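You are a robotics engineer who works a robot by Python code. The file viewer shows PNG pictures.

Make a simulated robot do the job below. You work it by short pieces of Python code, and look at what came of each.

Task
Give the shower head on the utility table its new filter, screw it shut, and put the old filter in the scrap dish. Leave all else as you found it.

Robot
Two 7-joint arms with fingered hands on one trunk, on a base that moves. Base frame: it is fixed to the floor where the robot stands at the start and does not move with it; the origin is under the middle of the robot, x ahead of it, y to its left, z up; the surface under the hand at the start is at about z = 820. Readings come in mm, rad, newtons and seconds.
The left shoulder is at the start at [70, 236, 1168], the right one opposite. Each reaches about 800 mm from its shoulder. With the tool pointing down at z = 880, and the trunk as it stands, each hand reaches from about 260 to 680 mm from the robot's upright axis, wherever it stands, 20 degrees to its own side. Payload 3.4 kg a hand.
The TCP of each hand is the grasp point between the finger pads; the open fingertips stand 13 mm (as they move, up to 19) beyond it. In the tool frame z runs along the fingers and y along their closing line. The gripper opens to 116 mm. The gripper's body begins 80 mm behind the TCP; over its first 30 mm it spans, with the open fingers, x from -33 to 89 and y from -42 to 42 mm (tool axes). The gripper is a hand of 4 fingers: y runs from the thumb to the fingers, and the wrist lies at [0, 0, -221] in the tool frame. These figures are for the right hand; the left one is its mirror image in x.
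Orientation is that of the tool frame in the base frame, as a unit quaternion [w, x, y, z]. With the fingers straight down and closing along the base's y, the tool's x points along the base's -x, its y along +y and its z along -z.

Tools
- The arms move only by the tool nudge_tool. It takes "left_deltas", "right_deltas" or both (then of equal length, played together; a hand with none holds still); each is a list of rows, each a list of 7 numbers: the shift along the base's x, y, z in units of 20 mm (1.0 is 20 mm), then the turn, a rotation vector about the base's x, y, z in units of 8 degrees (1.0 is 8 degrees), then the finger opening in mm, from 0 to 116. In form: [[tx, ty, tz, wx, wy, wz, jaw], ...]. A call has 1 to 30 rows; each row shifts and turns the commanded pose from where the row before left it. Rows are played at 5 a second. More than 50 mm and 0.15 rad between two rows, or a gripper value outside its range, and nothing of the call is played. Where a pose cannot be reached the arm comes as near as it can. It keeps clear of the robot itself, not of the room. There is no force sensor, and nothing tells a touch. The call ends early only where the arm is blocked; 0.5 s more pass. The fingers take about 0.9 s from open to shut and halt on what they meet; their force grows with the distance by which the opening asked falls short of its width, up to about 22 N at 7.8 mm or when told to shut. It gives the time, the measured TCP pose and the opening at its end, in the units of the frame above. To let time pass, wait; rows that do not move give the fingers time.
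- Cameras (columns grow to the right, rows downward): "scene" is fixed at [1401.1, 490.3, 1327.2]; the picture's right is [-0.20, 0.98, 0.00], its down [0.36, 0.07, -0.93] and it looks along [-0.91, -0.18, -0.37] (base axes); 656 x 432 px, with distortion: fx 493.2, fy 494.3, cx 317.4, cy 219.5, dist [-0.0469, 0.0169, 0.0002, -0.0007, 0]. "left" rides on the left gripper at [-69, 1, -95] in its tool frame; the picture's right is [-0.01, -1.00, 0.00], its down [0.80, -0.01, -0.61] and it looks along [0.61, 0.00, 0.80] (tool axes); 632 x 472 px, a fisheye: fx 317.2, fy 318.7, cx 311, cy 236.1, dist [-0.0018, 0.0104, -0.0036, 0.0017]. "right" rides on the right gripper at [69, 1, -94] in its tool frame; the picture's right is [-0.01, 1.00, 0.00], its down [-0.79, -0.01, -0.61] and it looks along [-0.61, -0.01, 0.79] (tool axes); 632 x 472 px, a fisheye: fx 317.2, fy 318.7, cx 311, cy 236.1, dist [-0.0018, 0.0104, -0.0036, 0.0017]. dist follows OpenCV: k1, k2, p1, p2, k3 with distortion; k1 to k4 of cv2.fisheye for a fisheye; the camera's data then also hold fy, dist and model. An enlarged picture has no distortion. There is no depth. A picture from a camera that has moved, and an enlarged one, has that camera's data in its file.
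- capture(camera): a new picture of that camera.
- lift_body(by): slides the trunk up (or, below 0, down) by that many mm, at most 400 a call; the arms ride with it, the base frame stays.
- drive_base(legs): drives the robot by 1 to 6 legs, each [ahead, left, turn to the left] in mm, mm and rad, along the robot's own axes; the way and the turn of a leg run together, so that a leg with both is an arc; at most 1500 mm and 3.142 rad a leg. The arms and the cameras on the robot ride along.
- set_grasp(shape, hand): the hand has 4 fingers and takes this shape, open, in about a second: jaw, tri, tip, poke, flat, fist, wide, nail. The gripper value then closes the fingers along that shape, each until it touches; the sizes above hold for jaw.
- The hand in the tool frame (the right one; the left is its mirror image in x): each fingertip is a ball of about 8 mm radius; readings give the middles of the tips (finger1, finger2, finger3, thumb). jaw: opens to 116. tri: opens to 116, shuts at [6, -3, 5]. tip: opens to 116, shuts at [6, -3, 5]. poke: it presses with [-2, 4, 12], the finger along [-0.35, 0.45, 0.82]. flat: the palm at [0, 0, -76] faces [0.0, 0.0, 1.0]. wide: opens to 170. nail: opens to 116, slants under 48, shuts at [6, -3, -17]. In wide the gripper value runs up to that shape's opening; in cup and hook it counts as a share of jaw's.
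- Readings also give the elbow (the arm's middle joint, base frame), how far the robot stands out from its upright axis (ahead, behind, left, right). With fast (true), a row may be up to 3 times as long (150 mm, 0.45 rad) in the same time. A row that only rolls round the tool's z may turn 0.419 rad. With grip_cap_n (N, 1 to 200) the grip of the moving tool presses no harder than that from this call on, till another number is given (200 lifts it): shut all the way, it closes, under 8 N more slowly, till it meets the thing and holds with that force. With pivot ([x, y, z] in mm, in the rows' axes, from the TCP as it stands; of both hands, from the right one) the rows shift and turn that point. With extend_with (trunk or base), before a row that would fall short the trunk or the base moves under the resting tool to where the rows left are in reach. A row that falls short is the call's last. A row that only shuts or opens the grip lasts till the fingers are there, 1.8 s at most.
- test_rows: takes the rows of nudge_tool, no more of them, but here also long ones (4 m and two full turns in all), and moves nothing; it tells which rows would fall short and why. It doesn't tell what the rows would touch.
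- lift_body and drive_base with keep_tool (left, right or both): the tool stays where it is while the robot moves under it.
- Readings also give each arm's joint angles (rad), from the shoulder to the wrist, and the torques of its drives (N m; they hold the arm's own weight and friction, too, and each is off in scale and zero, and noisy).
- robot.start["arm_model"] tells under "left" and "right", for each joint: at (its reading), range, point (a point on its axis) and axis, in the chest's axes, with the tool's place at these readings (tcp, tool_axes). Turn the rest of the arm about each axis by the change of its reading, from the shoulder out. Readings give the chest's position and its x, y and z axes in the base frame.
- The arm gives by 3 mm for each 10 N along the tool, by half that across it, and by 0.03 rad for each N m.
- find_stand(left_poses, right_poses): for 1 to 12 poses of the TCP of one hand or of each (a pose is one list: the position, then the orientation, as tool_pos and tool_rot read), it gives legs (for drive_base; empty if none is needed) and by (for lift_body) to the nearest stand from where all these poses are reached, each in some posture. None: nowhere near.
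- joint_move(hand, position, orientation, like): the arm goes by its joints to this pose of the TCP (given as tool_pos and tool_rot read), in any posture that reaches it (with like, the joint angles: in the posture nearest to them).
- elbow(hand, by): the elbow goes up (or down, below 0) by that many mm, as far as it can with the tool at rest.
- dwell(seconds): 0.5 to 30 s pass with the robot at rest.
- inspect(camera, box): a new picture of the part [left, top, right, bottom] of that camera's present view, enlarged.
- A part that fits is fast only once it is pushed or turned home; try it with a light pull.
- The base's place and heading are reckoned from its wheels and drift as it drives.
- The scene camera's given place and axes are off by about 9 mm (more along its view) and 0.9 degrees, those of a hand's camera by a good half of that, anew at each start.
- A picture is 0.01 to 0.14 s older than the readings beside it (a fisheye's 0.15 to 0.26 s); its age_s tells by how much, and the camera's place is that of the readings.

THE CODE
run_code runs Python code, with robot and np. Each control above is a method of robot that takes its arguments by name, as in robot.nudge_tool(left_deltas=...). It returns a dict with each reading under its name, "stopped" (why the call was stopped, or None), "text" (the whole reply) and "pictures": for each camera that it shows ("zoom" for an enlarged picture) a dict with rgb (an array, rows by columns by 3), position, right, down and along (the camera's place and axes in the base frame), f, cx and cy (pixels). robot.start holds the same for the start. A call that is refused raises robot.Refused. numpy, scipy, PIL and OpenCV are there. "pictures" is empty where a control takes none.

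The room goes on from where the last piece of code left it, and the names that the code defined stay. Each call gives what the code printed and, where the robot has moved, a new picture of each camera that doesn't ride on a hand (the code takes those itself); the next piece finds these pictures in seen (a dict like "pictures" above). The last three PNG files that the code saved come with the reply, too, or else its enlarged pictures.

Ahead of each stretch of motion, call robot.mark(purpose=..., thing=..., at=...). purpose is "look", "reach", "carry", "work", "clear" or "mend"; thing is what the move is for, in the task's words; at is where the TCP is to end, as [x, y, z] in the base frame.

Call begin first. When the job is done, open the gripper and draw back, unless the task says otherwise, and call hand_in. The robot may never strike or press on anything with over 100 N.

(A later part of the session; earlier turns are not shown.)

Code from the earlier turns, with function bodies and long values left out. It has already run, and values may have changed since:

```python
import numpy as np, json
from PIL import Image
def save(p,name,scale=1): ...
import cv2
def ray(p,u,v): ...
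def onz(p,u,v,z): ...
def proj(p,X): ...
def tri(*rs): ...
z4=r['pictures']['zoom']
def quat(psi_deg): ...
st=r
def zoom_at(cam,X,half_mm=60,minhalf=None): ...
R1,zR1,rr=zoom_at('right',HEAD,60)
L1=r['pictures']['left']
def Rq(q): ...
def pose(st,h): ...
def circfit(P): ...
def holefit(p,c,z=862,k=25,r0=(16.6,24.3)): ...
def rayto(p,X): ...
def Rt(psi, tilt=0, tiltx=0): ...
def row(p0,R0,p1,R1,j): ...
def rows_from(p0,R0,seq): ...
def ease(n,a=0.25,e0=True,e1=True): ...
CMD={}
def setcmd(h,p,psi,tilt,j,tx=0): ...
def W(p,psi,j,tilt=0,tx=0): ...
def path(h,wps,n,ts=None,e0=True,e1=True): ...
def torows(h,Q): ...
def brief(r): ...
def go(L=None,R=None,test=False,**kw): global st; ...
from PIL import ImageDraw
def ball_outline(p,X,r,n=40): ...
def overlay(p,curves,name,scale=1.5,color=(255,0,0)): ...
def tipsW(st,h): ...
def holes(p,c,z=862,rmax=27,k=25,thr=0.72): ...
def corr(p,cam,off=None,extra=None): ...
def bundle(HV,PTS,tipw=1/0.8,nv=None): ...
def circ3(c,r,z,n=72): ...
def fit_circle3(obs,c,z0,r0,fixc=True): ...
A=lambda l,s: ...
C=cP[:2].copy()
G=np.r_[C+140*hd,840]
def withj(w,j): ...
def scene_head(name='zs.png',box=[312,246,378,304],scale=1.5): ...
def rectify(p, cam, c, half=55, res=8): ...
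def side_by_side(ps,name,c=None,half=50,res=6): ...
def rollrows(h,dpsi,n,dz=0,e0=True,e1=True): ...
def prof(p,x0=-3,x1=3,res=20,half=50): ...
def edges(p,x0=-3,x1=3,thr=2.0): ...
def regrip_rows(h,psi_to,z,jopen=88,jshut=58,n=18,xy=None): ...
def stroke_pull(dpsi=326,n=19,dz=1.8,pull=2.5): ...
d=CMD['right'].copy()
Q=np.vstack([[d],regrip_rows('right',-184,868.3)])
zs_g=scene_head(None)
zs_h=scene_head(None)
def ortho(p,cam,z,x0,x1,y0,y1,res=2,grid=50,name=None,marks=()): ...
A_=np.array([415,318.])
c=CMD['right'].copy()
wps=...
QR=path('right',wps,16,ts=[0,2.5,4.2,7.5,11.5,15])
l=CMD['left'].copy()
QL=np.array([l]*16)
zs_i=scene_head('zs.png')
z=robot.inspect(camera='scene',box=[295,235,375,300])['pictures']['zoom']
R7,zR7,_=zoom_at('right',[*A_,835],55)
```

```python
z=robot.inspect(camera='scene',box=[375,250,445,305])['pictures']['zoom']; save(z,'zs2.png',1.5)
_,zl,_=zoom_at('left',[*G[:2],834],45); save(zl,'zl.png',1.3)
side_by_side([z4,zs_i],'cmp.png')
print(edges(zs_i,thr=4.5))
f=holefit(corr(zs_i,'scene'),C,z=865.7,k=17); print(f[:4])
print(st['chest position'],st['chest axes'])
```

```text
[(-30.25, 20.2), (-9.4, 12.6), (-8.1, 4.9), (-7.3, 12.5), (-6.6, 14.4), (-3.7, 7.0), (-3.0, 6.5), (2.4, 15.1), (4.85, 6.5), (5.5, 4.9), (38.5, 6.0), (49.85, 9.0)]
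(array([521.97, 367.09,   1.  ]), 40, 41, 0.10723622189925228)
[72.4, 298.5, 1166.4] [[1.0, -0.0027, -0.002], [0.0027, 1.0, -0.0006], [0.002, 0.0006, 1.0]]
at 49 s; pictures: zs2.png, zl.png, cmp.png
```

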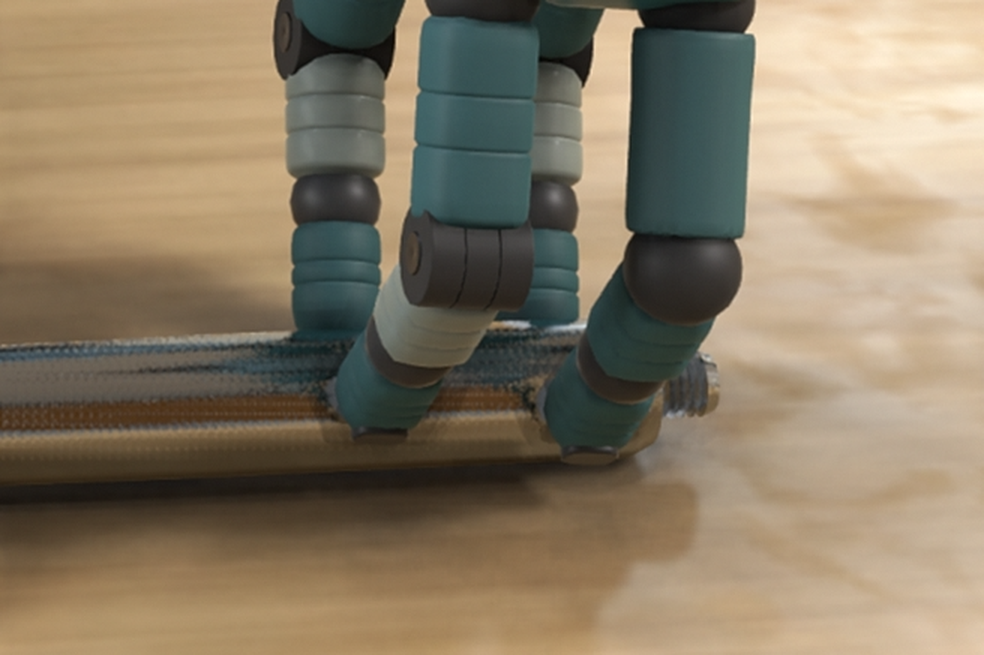

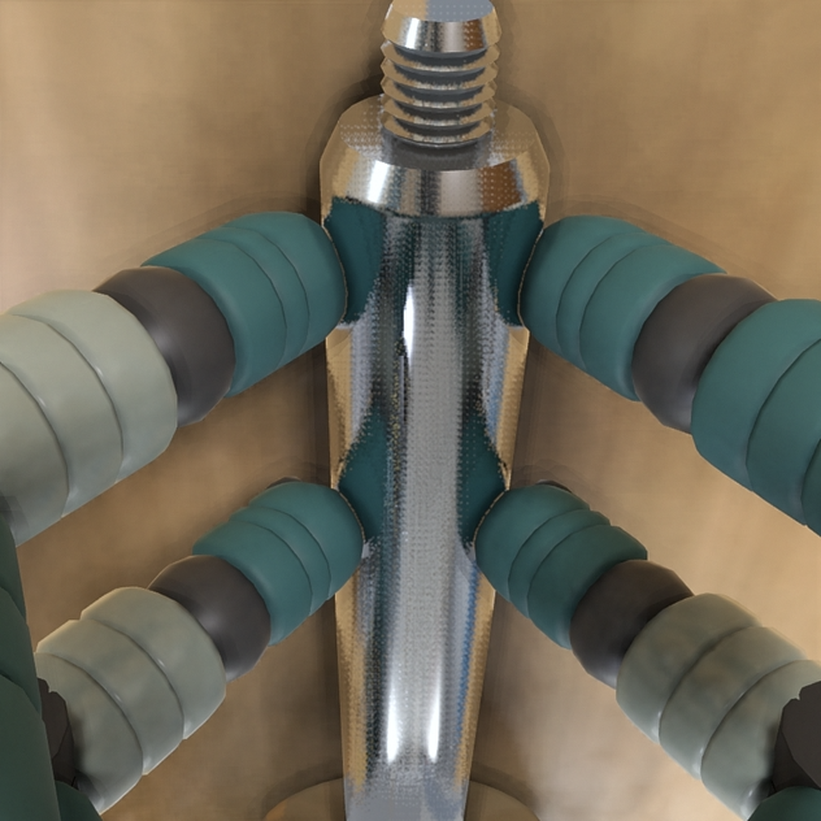

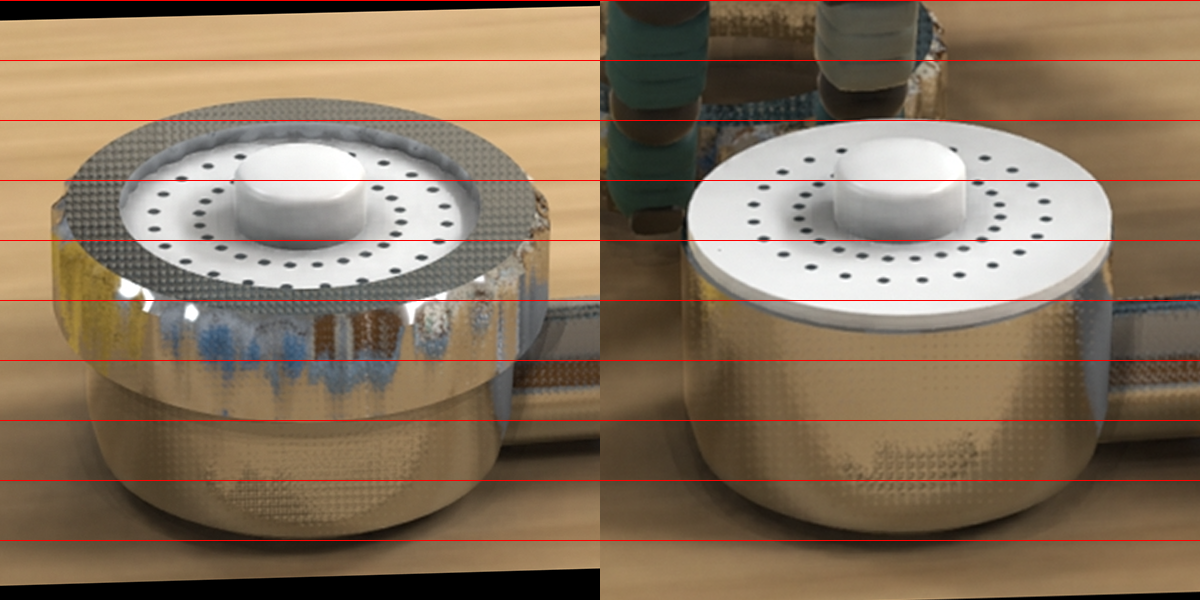

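```python
c=CMD['right'].copy()
Q=[W([c[0],c[1],z],110,j) for z,j in ((835,58),(832.5,58),(831.5,58),(831.5,66),(832,73),(833.5,80),(837,86))]
r=go(None,np.array(Q))
robot.mark(purpose='reach',thing='shower head spray plate',at=[524,368,878])
wps=[W([c[0],c[1],868],110,90),W([c[0]+25,c[1]+10,902],110,100),W([C[0]-20,C[1]-6,922],110,116)]
r=go(None,path('right',wps,8,ts=[0,2.5,4.6,8]))
r=robot.set_grasp(shape='tip',hand='right'); st=r; CMD['right'][6]=116; brief(r)
R8,zR8,_=zoom_at('right',[*C,865],55); save(R8,'r.png',1.5)
z=robot.inspect(camera='scene',box=[280,195,400,300])['pictures']['zoom']; save(z,'zs2.png',1.5)
f=holefit(corr(zR8,'right'),C,z=866.5,k=27); print(f[:4])
```

```text
t 51.1 stopped None
left [482.9 500.3 843.8] psi 107.1 z-axis [0.034, -0.105, -0.994] grip 24.3 q [0.74, 0.984, -0.963, 2.056, -1.969, 1.55, 1.218] tau [6.85, 4.68, 2.22, 1.15, 0.28, 0.31, -0.02]
    cmd [483.45 502.35 836.5  107.33   6.     0.    10.  ] tips [[-19.3, 15.8, 3.4], [18.8, 15.0, 3.3], [19.1, -15.2, 2.7], [-18.0, -18.1, 3.0]]
right [414.4 318.3 837.3] psi 110.2 z-axis [0.0, -0.0, -1.0] grip 86.6 q [1.588, 0.215, -1.918, 1.873, 1.478, -1.236, -1.827] tau [11.27, -0.29, 6.66, 0.26, -0.05, -0.15, -0.02]
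    cmd [416. 320. 837. 110.   0.   0.  86.] tips [[18.6, 51.5, 5.0], [-19.3, 51.3, 4.6], [-18.4, -50.9, 5.1], [18.6, -51.0, 5.6]]
["right joints allow a turn about the tool's z of: [4.887, -1.047]"]
t 53.2 stopped None
left [482.8 500.3 843.9] psi 107.1 z-axis [0.037, -0.104, -0.994] grip 23.8 q [0.737, 0.984, -0.967, 2.056, -1.972, 1.546, 1.218] tau [6.76, 5.22, 2.33, 1.02, 0.16, 0.19, -0.07]
    cmd [483.45 502.35 836.5  107.33   6.     0.    10.  ] tips [[-19.3, 15.8, 3.4], [18.8, 15.0, 3.3], [19.0, -16.1, 3.0], [-18.3, -17.8, 4.3]]
right [502.6 362.5 922.7] psi 110.4 z-axis [-0.003, 0.002, -1.0] grip 116.2 q [1.665, 0.061, -1.742, 1.449, 1.686, -1.415, -2.128] tau [12.42, 0.59, 6.83, -0.81, -0.18, 0.01, 0.01]
    cmd [503.75 361.5  922.   110.     0.     0.   116.  ] tips [[18.5, 66.1, 4.5], [-19.4, 66.8, 5.7], [-18.9, -66.2, 5.3], [19.2, -66.4, 5.9]]
["right joints allow a turn about the tool's z of: [5.236, -0.873]"]
t 54.1 stopped None
left [482.8 500.3 843.9] psi 107.1 z-axis [0.034, -0.105, -0.994] grip 23.8 q [0.737, 0.984, -0.965, 2.056, -1.972, 1.546, 1.218] tau [6.95, 5.01, 2.27, 1.03, 0.13, 0.27, -0.02]
    cmd [483.45 502.35 836.5  107.33   6.     0.    10.  ] tips [[-19.3, 15.8, 3.4], [18.8, 15.0, 3.3], [19.0, -16.1, 3.0], [-18.3, -17.8, 4.3]]
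right [502.7 362.7 922.6] psi 110.4 z-axis [0.001, 0.004, -1.0] grip 116.2 q [1.665, 0.063, -1.744, 1.452, 1.682, -1.414, -2.126] tau [11.91, 1.16, 6.6, -0.51, -0.11, -0.06, 0.01]
    cmd [503.75 361.5  922.   110.     0.     0.   116.  ] tips [[18.5, 66.1, 4.5], [-19.4, 66.8, 5.7], [-18.9, -66.2, 5.3], [19.2, -66.4, 5.9]]
(array([521.82, 365.8 ,   0.99]), 47, 49, 0.13042332785018473)
at 54 s; pictures: scene, r.png, zs2.png
```

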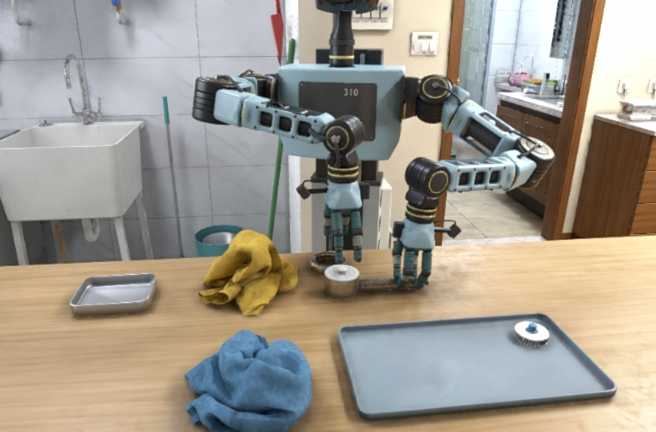

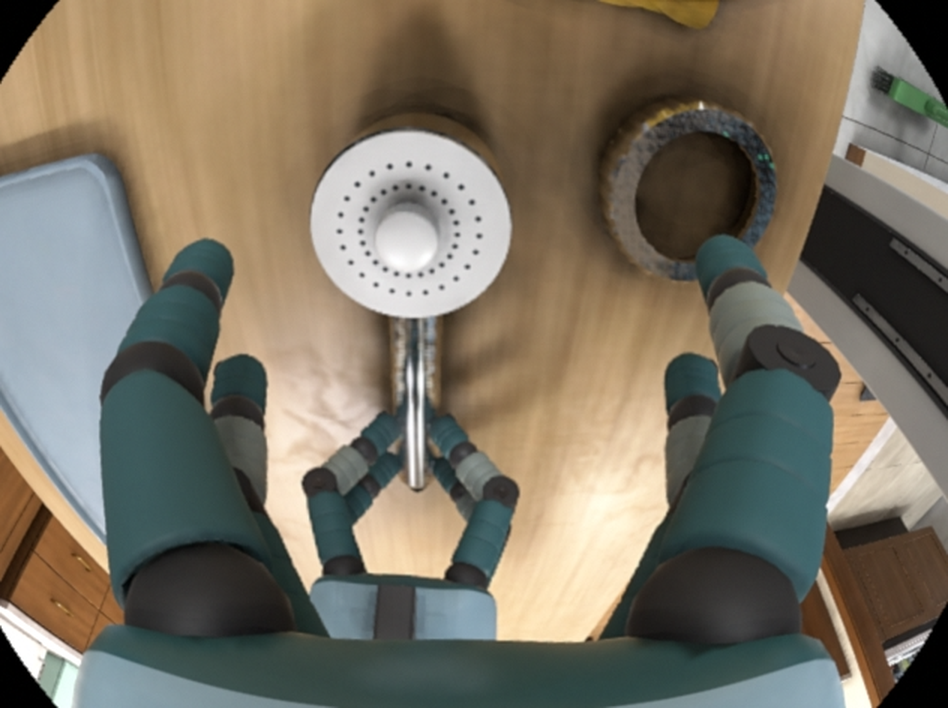

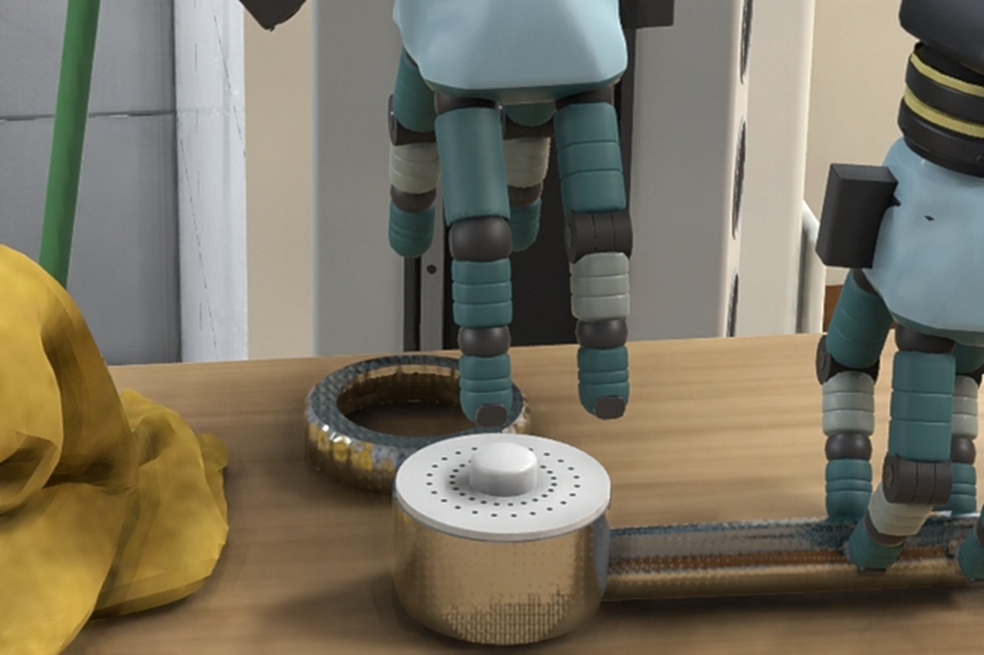

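```python
def tcp_for(Xp,psi,off,tilt=0):
    return np.array(Xp,float)-Rt(psi,tilt).apply(off)
t=tcp_for([523,366.8,892],110,[6,-3,5]); print(t)
r=go(None,path('right',[W(t+[1,0,0],110,36)],6))
R9,zR9,_=zoom_at('right',[*C,868],55); save(R9,'r.png',1.5); save(zR9,'zr.png',1.2)
z=robot.inspect(camera='scene',box=[300,215,390,300])['pictures']['zoom']; save(z,'zs2.png',1.5)
f=holefit(corr(zR9,'right'),C,z=866.5,k=27); print(f[:4]); print(tipsW(st,'right'))
```

```text
[518.13 371.41 897.  ]
t 55.8 stopped None
left [482.8 500.3 843.9] psi 107.1 z-axis [0.037, -0.104, -0.994] grip 23.8 q [0.737, 0.984, -0.965, 2.056, -1.972, 1.546, 1.218] tau [7.23, 4.88, 2.46, 1.05, 0.11, 0.29, -0.03]
    cmd [483.45 502.35 836.5  107.33   6.     0.    10.  ] tips [[-19.3, 15.8, 3.4], [18.8, 15.0, 3.3], [19.0, -16.1, 3.0], [-18.3, -17.8, 4.3]]
right [519.6 371.2 897.9] psi 110.4 z-axis [0.001, 0.004, -1.0] grip 36.6 q [1.609, 0.009, -1.766, 1.337, 1.653, -1.388, -2.182] tau [12.4, 1.06, 6.35, -0.66, -0.15, -0.05, 0.05]
    cmd [519.13 371.41 897.   110.     0.     0.    36.  ] tips [[18.9, 26.6, 3.9], [-19.4, 25.9, 4.3], [-18.8, -26.6, 4.3], [19.1, -24.5, 4.2]]
["right joints allow a turn about the tool's z of: [5.236, -0.698]"]
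(array([520.95, 366.49,   1.  ]), 45, 48, 0.12131634035508375)
[[501.24 344.24 893.87]
 [488.57 380.39 893.62]
 [538.   398.1  893.73]
 [549.22 361.84 893.68]]
at 56 s; pictures: scene, r.png, zr.png, zs2.png
```

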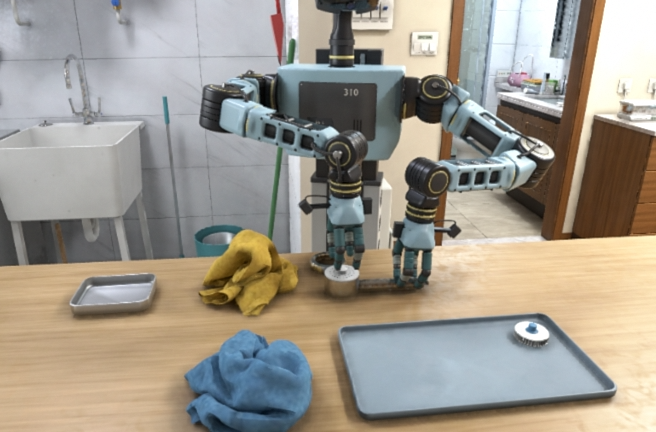

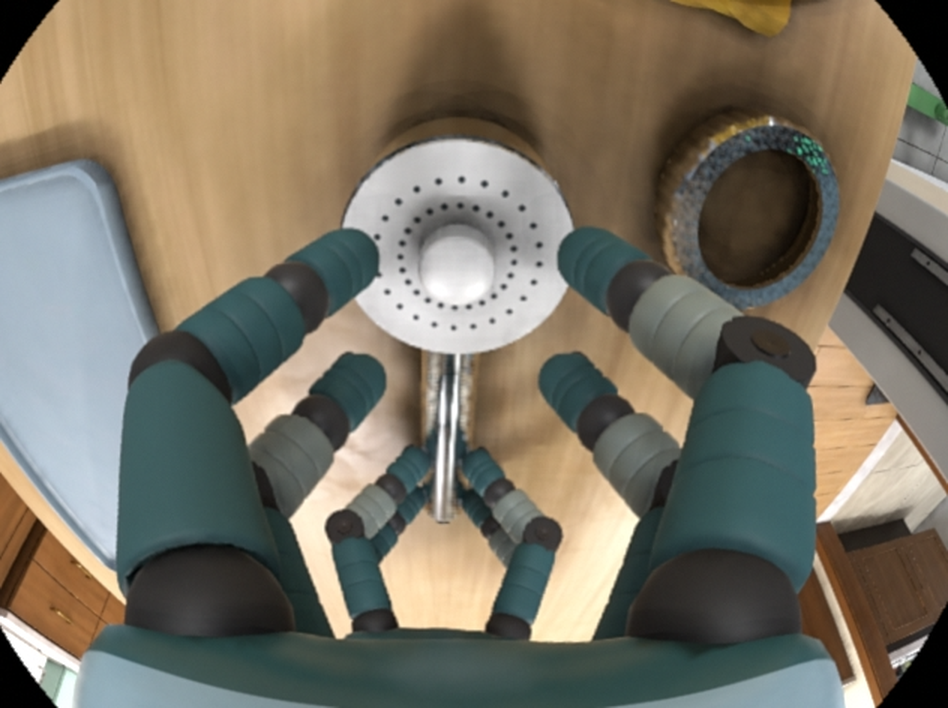

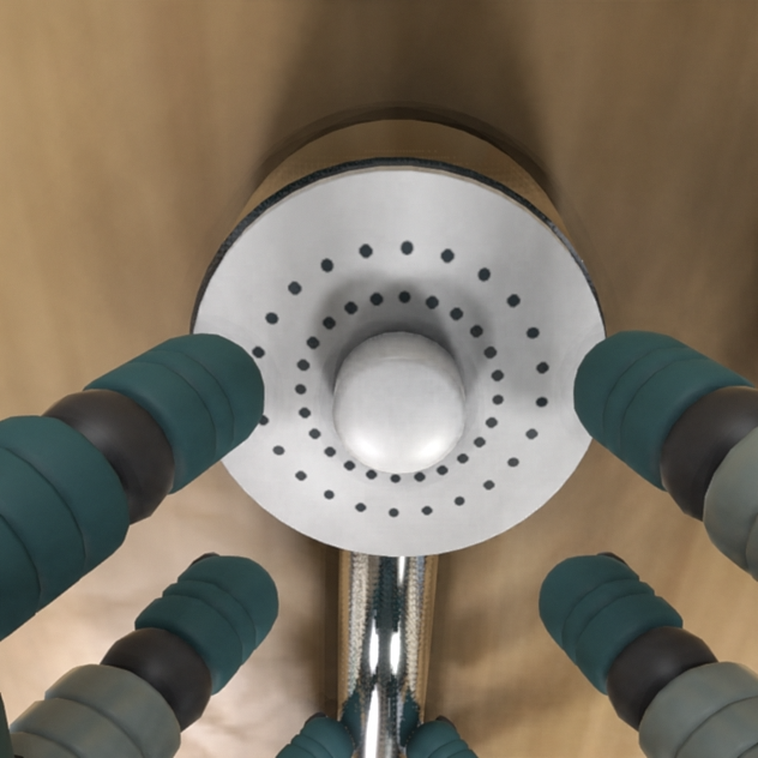

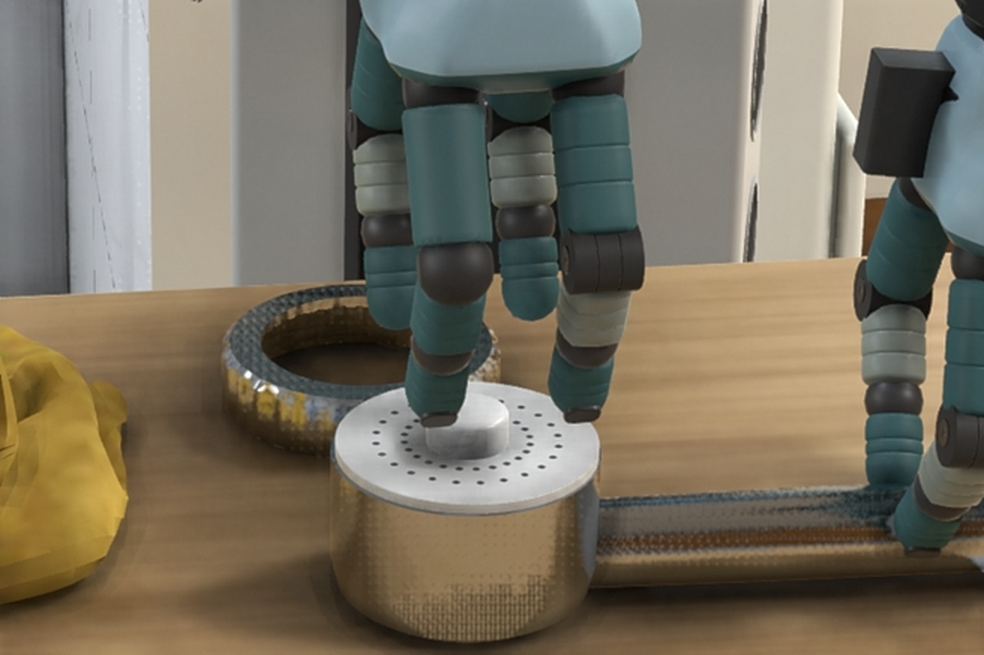

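```python
PIN=np.array([19,0,4.])
K=np.array([520.6,366.7,872.6])
t=tcp_for(K,110,PIN,-10); print(t)
Q=path('right',[W(t+[0,0,9],110,33,-10),W(t,110,32,-10)],7,ts=[0,4.5,7])
Q=np.vstack([Q,[withj(Q[-1],j) for j in (27,22,16,10)]])
go(None,Q,test=True)
r=go(None,Q,grip_cap_n=12)
R10,zR10,_=zoom_at('right',[*C,868],45); save(zR10,'zr.png',1.2)
z=scene_head('zs.png')
f=holefit(corr(zR10,'right'),C,z=866.5,k=31); print(f[:4]); print(tipsW(st,'right'))
```

```text
[514.44 383.63 879.84]
right_deltas 11 max step mm 5.0 rad 0.063
every row is in reach
right fingertips at the last pose, as now bent (base frame): [[495.0, 356.0, 873.0], [482.0, 391.0, 880.0], [532.0, 409.0, 879.0], [543.0, 373.0, 873.0]]
t 58.9 stopped None
left [482.9 500.5 841.7] psi 107.0 z-axis [0.034, -0.105, -0.994] grip 23.7 q [0.733, 0.984, -0.969, 2.053, -1.977, 1.541, 1.215] tau [7.53, 4.98, 2.65, 1.02, -0.04, 0.12, -0.01]
    cmd [483.45 502.35 836.5  107.33   6.     0.    10.  ] tips [[-19.3, 15.8, 3.4], [18.8, 15.0, 3.3], [19.0, -16.1, 3.0], [-18.3, -17.8, 4.3]]
right [513.6 383.7 881.4] psi 110.0 z-axis [-0.057, 0.164, -0.985] grip 18.7 q [1.525, 0.08, -1.735, 1.363, 1.665, -1.257, -2.232] tau [11.14, -0.14, 5.14, -0.3, 0.07, -0.1, 0.01]
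    cmd [514.44 383.63 879.84 110.   -10.     0.    10.  ] tips [[18.5, 15.6, 2.9], [-19.7, 4.9, 1.3], [-19.5, -7.3, 0.5], [19.0, -15.6, 2.5]]
["right joints allow a turn about the tool's z of: [5.585, -0.698]"]
(array([518.51, 367.43,   1.01]), 20, 25, 0.19337250018532623)
[[504.98 361.73 875.29]
 [502.3  400.48 883.54]
 [513.88 404.32 884.32]
 [534.51 371.84 875.66]]
at 59 s; pictures: scene, zr.png, zs.png
```

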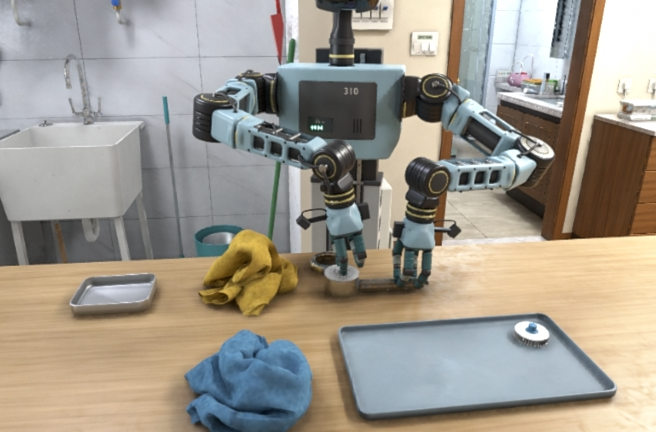

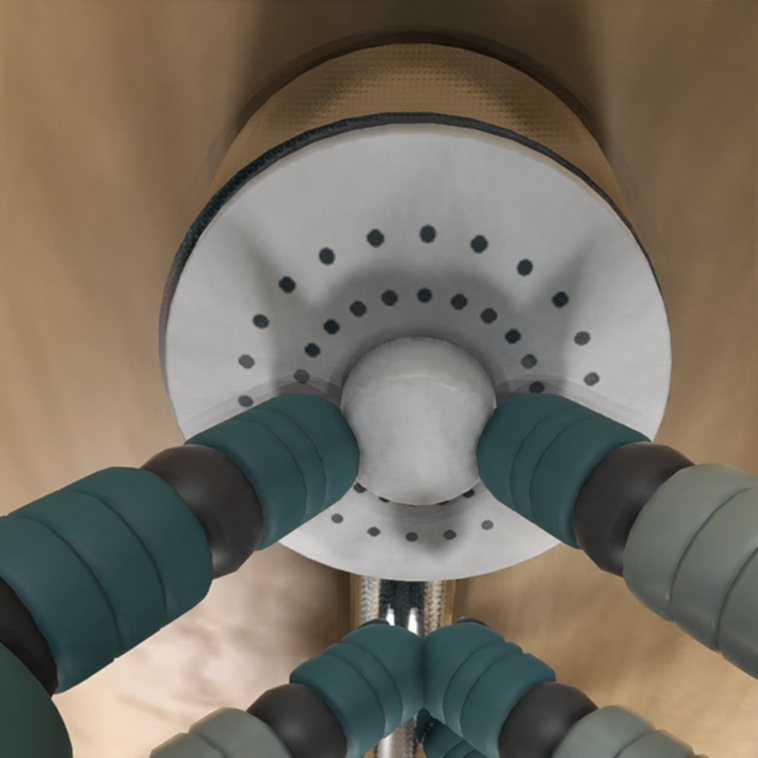

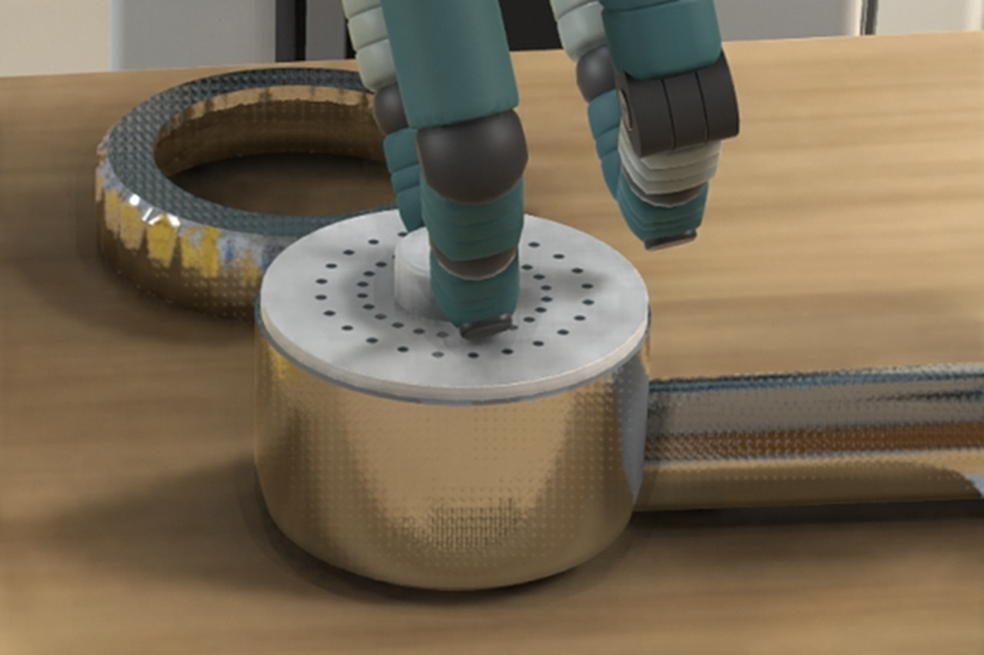

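```python
robot.mark(purpose='carry',thing='shower head spray plate',at=[594,337,838])
plate_pick=CMD['right'].copy(); st_plate_pick=st; zR_plate_pick=zR10
c=CMD['right'].copy(); c[2]+=24
r=go(None,path('right',[c],5))
zs_j=scene_head('zs.png',box=[312,236,378,300])
R11,zR11,_=zoom_at('right',[*C,880],50); save(zR11,'zr.png',1.2)
```

```text
t 60.5 stopped None
left [482.9 500.4 841.7] psi 107.0 z-axis [0.034, -0.105, -0.994] grip 23.7 q [0.733, 0.984, -0.969, 2.053, -1.976, 1.541, 1.215] tau [7.74, 5.02, 2.62, 1.16, -0.12, 0.1, -0.01]
    cmd [483.45 502.35 836.5  107.33   6.     0.    10.  ] tips [[-19.3, 15.8, 3.4], [18.8, 15.0, 3.3], [19.0, -16.1, 3.0], [-18.3, -17.8, 4.3]]
right [514.7 382.6 905.8] psi 110.0 z-axis [-0.059, 0.166, -0.984] grip 10.0 q [1.557, 0.091, -1.698, 1.382, 1.688, -1.3, -2.224] tau [12.51, -0.16, 7.09, -0.39, 0.05, 0.01, 0.0]
    cmd [514.44 383.63 903.84 110.   -10.     0.    10.  ] tips [[18.6, 11.9, 4.3], [-18.9, 12.8, 3.3], [-18.9, -12.3, 3.7], [19.2, -12.3, 5.0]]
["right joints allow a turn about the tool's z of: [5.585, -0.698]"]
at 61 s; pictures: scene, zs.png, zr.png
```

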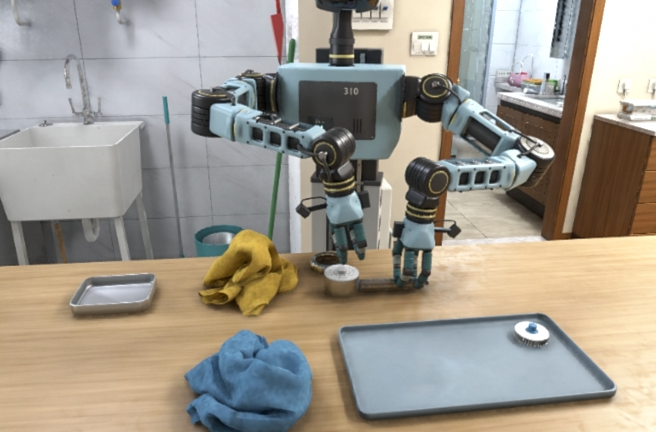

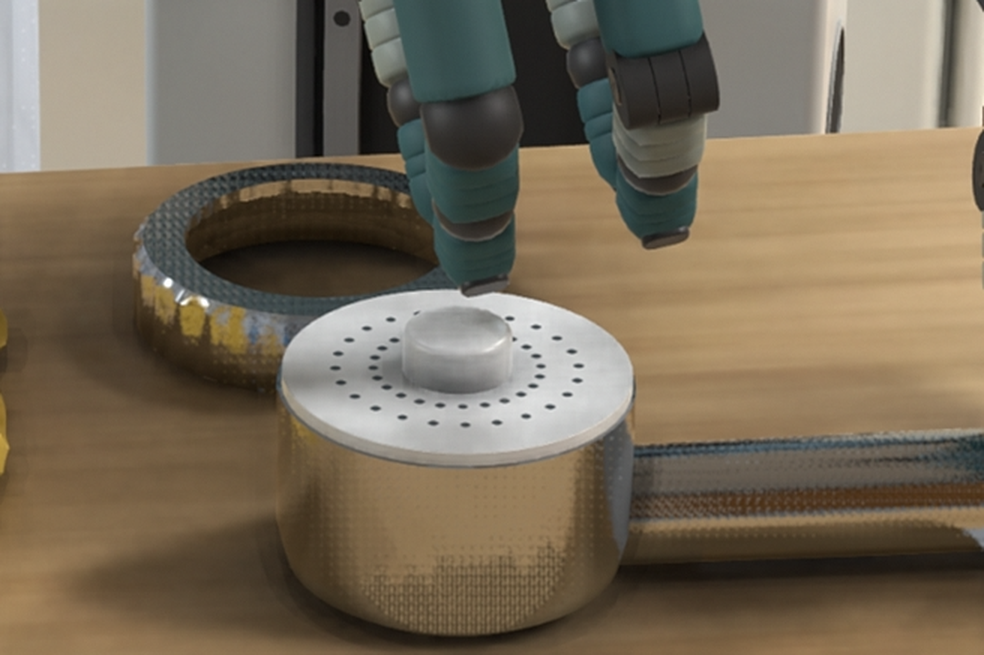

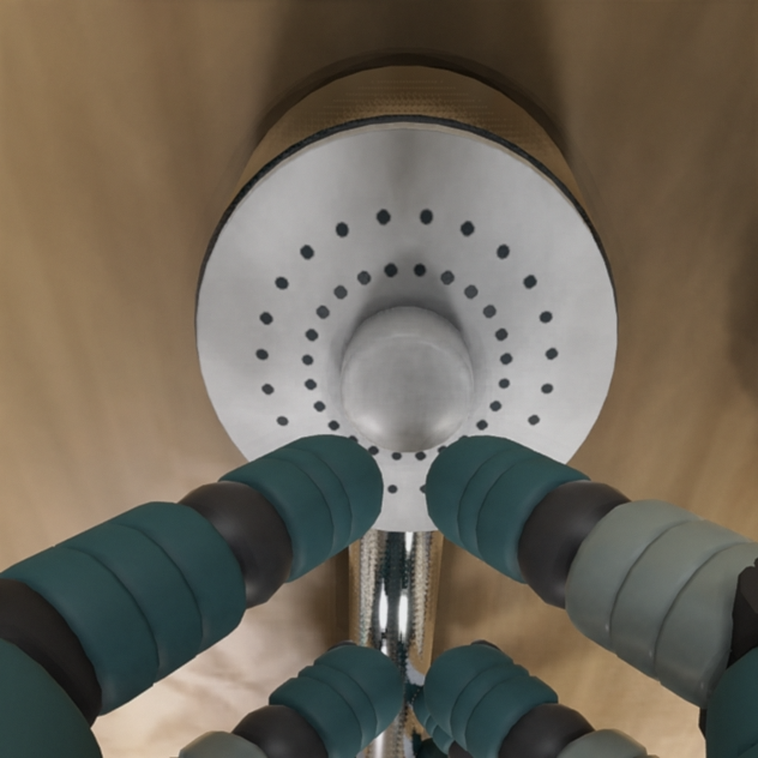

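```python
f=holefit(corr(zR11,'right'),C,z=866.5,k=31); print(f[:4])
robot.mark(purpose='mend',thing='shower head spray plate',at=[514,384,876])
t=plate_pick[:3]+[0,0.5,-4.0]
Q=path('right',[W(t+[0,0,16],110,30,-10),W(t,110,31,-10)],7,ts=[0,3,7])
r=go(None,Q)
R12,zR12,_=zoom_at('right',[*C,868],45); save(zR12,'zr.png',1.2)
zs_k=scene_head(None,box=[322,250,366,288])
q=corr(zs_k,'scene')
f=holefit(corr(zR12,'right'),C,z=866.5,k=31); print(f[:4]); print(tipsW(st,'right'))
overlay(q,[ball_outline(q,X,8) for X in tipsW(st,'right')],'zs.png',1.5)
```

```text
(array([516.88, 365.22,   0.83]), 14, 44, 0.23731327932515323)
t 62.5 stopped None
left [482.6 500.4 841.8] psi 107.0 z-axis [0.037, -0.104, -0.994] grip 23.8 q [0.74, 0.984, -0.963, 2.056, -1.969, 1.55, 1.216] tau [7.31, 4.4, 2.22, 0.9, 0.18, 0.35, -0.02]
    cmd [483.45 502.35 836.5  107.33   6.     0.    10.  ] tips [[-19.4, 17.3, 3.0], [18.8, 15.0, 3.3], [19.4, -14.9, 2.3], [-17.9, -17.7, 3.1]]
right [513.1 383.8 882. ] psi 110.0 z-axis [-0.056, 0.161, -0.985] grip 31.1 q [1.55, 0.08, -1.749, 1.372, 1.688, -1.25, -2.227] tau [8.25, -0.16, 1.99, -0.48, -0.16, -0.28, 0.0]
    cmd [514.44 384.13 875.84 110.   -10.     0.    31.  ] tips [[18.9, 22.9, 4.9], [-19.5, 22.9, 5.0], [-18.6, -22.9, 5.6], [17.6, -22.6, 4.1]]
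["right joints allow a turn about the tool's z of: [5.585, -0.698]"]
(array([521.99, 365.79,   1.  ]), 35, 40, 0.15340894130899196)
[[497.7  359.25 873.9 ]
 [484.72 394.81 880.32]
 [528.02 409.76 879.7 ]
 [540.05 375.9  875.03]]
at 63 s; pictures: scene, zr.png, zs.png
```

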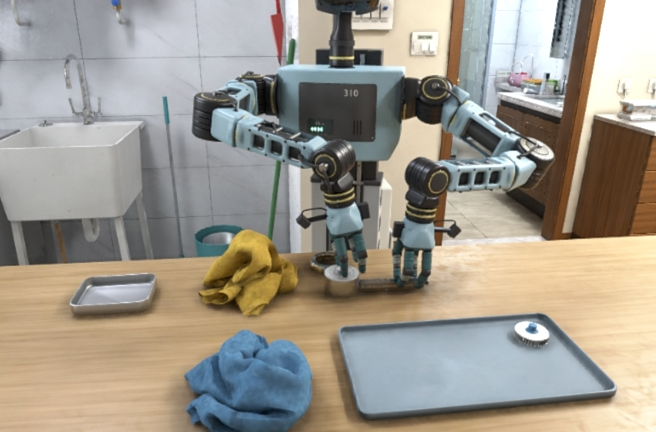

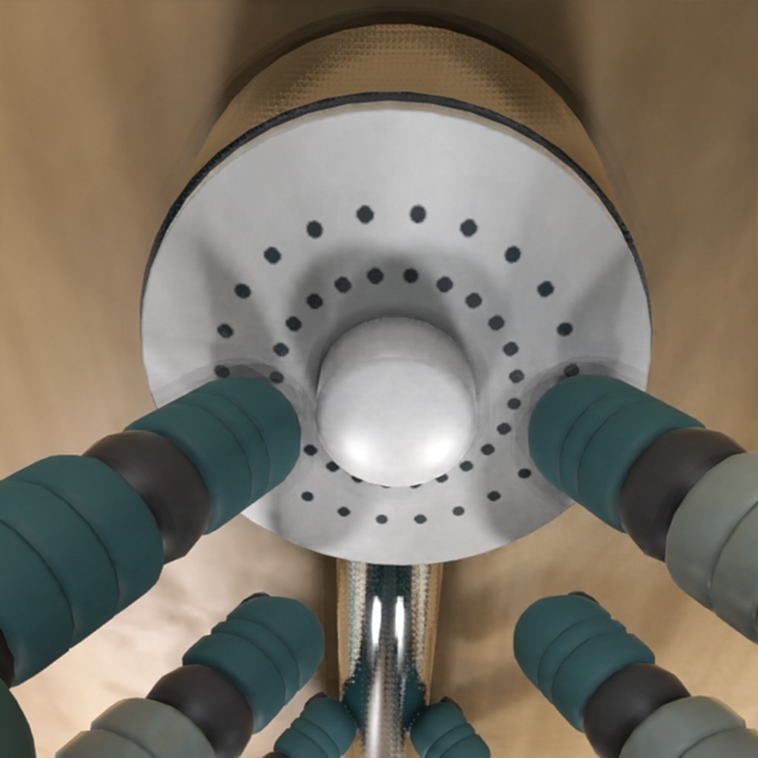

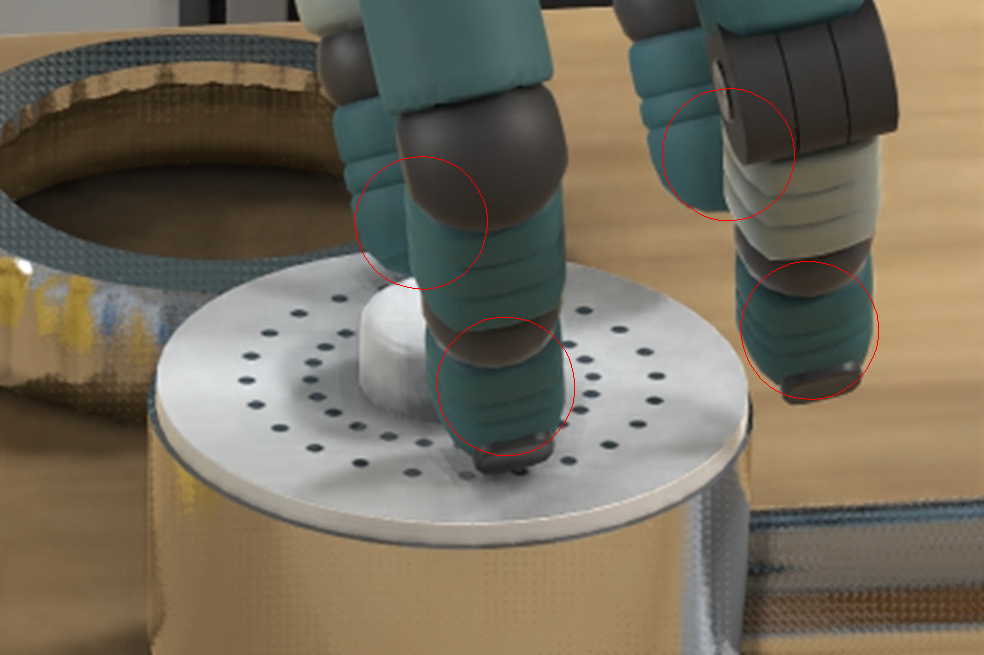

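```python
c=CMD['right'].copy(); c[:3]+=[1.6,0.5,1.0]
Q=np.array([withj(c,j) for j in (26,21,15,8)])
r=go(None,Q,grip_cap_n=200)
R13,zR13,_=zoom_at('right',[*C,868],45); save(zR13,'zr.png',1.2); print(tipsW(st,'right'))
zs_l=scene_head('zs0.png',box=[322,250,366,288])
c=CMD['right'].copy(); c[2]+=9
r=go(None,path('right',[c],4))
zs_m=scene_head('zs.png',box=[322,250,366,288]); print(tipsW(st,'right'))
```

```text
t 63.5 stopped None
left [482.5 500.4 841.7] psi 107.0 z-axis [0.034, -0.105, -0.994] grip 23.8 q [0.74, 0.984, -0.963, 2.058, -1.967, 1.552, 1.218] tau [7.2, 5.07, 2.72, 1.28, 0.04, 0.09, -0.06]
    cmd [483.45 502.35 836.5  107.33   6.     0.    10.  ] tips [[-19.4, 17.3, 3.0], [18.8, 15.0, 3.3], [19.4, -14.9, 2.3], [-17.9, -17.7, 3.1]]
right [513.6 382.9 879.9] psi 110.0 z-axis [-0.058, 0.16, -0.985] grip 22.5 q [1.545, 0.075, -1.749, 1.36, 1.688, -1.25, -2.234] tau [9.42, 0.51, 4.56, 0.14, 0.1, 0.03, 0.0]
    cmd [516.04 384.63 876.84 110.   -10.     0.     8.  ] tips [[18.7, 14.8, 2.1], [-18.7, 5.1, -0.4], [-19.6, -4.9, -1.5], [18.1, -16.2, 2.4]]
["right joints allow a turn about the tool's z of: [5.585, -0.698]"]
[[505.89 360.85 874.65]
 [502.52 398.4  883.48]
 [511.67 402.48 884.72]
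 [534.79 372.08 874.45]]
t 64.9 stopped None
left [482.6 500.4 841.8] psi 107.0 z-axis [0.031, -0.105, -0.994] grip 24.0 q [0.74, 0.986, -0.963, 2.059, -1.967, 1.552, 1.218] tau [7.35, 5.36, 2.63, 1.16, 0.0, 0.1, -0.03]
    cmd [483.45 502.35 836.5  107.33   6.     0.    10.  ] tips [[-19.4, 17.3, 3.0], [18.8, 15.0, 3.3], [19.4, -14.9, 2.3], [-17.9, -17.7, 3.1]]
right [514.8 383.  885.8] psi 110.0 z-axis [-0.062, 0.165, -0.984] grip 16.5 q [1.552, 0.082, -1.738, 1.368, 1.693, -1.26, -2.234] tau [12.55, 0.06, 6.76, -0.38, 0.03, 0.06, -0.03]
    cmd [516.04 384.63 885.84 110.   -10.     0.     8.  ] tips [[19.5, 15.2, 4.1], [-18.9, 6.8, 1.9], [-18.6, -6.2, 1.1], [18.9, -16.5, 4.2]]
["right joints allow a turn about the tool's z of: [5.585, -0.698]"]
[[506.84 360.43 878.35]
 [501.92 398.46 887.27]
 [514.29 402.51 887.99]
 [536.41 371.87 878.3 ]]
at 65 s; pictures: scene, zr.png, zs0.png, zs.png
```

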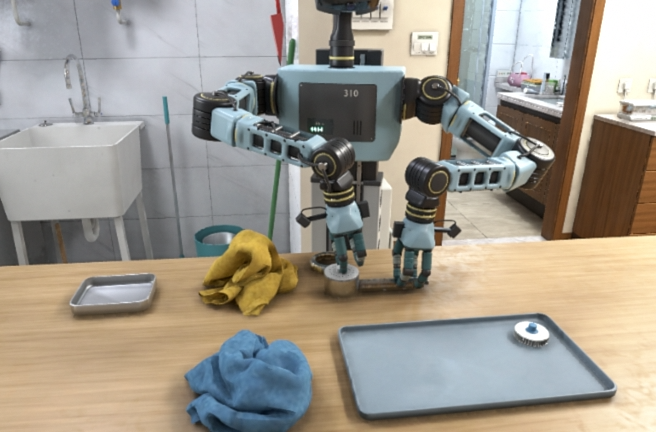

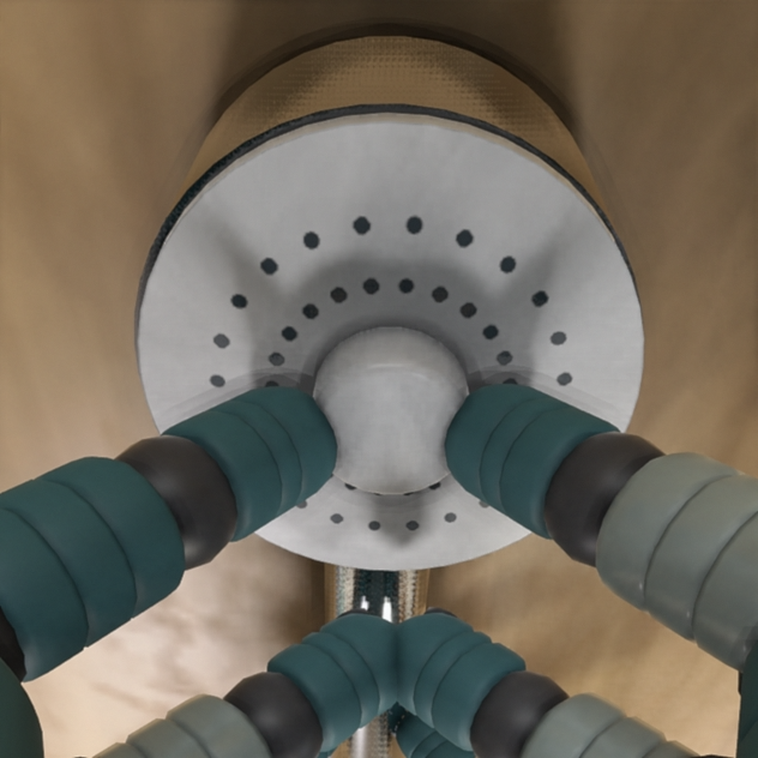

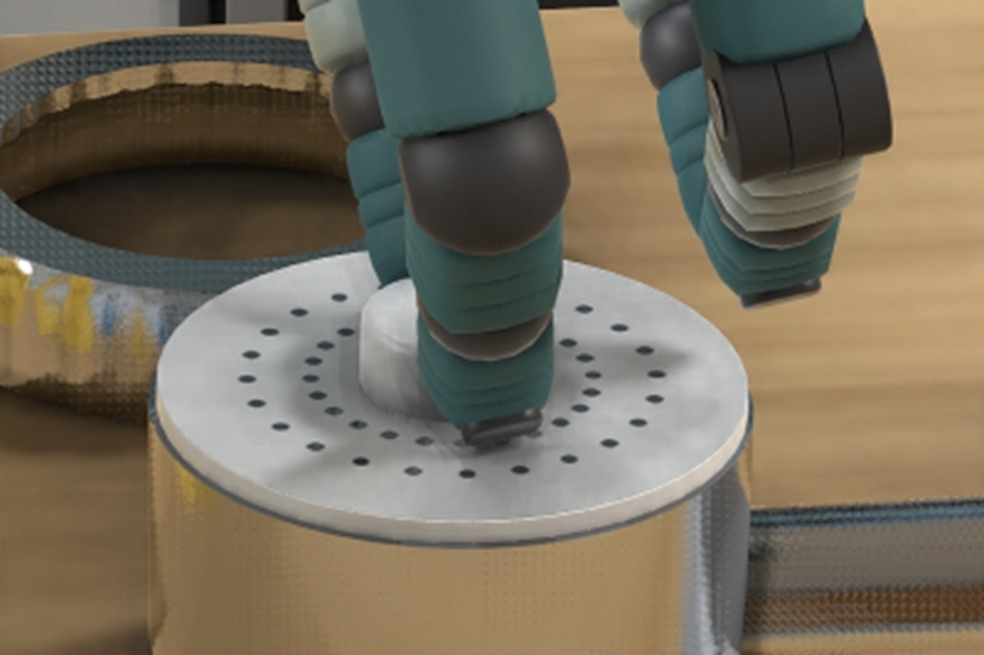

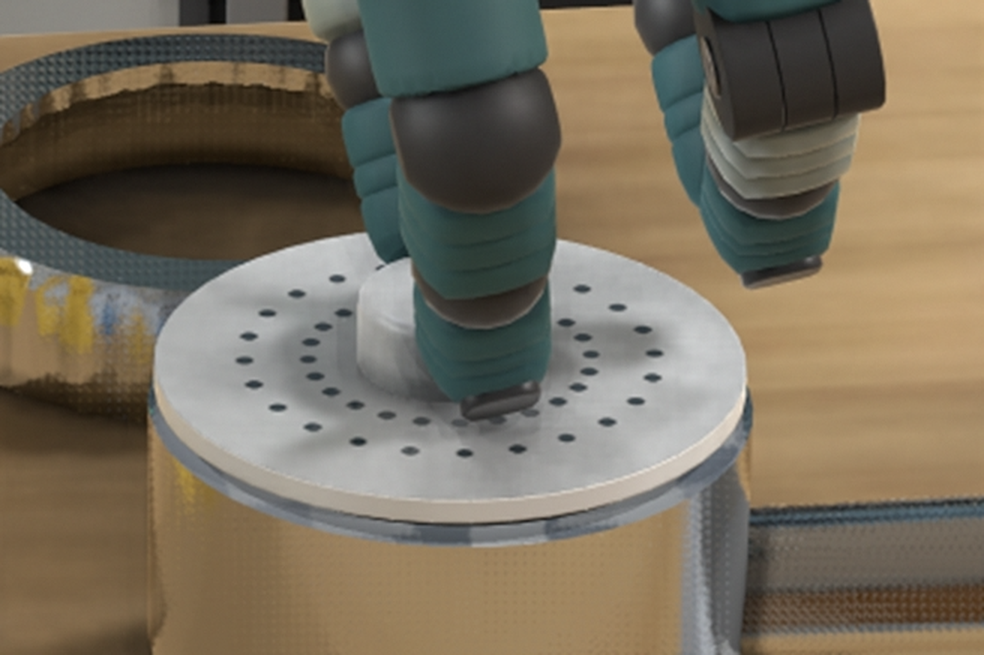

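```python
robot.mark(purpose='carry',thing='shower head spray plate',at=[594,337,840])
c=CMD['right'].copy(); c[2]+=15
r=go(None,path('right',[c],4))
zs_n=scene_head('zs.png',box=[318,246,370,292]); print(tipsW(st,'right'))
R14,zR14,_=zoom_at('right',[*C,885],45); save(zR14,'zr.png',1.2)
r=robot.capture(camera='left'); save(r['pictures']['left'],'l.png',1.5)
```

```text
t 66.4 stopped None
left [482.6 500.4 841.7] psi 107.0 z-axis [0.031, -0.105, -0.994] grip 24.0 q [0.74, 0.986, -0.963, 2.058, -1.967, 1.552, 1.218] tau [7.63, 4.26, 2.64, 0.93, -0.14, 0.17, -0.01]
    cmd [483.45 502.35 836.5  107.33   6.     0.    10.  ] tips [[-19.2, 16.7, 2.9], [18.8, 15.0, 3.3], [19.4, -14.9, 2.3], [-17.9, -17.7, 3.1]]
right [515.4 383.  901.1] psi 110.0 z-axis [-0.062, 0.165, -0.984] grip 10.2 q [1.574, 0.091, -1.716, 1.381, 1.707, -1.288, -2.227] tau [12.6, 0.18, 6.69, -0.79, 0.03, 0.02, 0.01]
    cmd [516.04 384.63 900.84 110.   -10.     0.     8.  ] tips [[19.0, 9.7, 2.5], [-19.0, 7.6, 3.0], [-18.9, -7.7, 2.5], [18.1, -10.4, 3.2]]
["right joints allow a turn about the tool's z of: [5.585, -0.698]"]
[[512.54 362.52 895.31]
 [501.67 398.46 901.51]
 [516.11 403.53 901.96]
 [531.07 370.35 894.74]]
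at 66 s; pictures: scene, zs.png, zr.png, l.png
```

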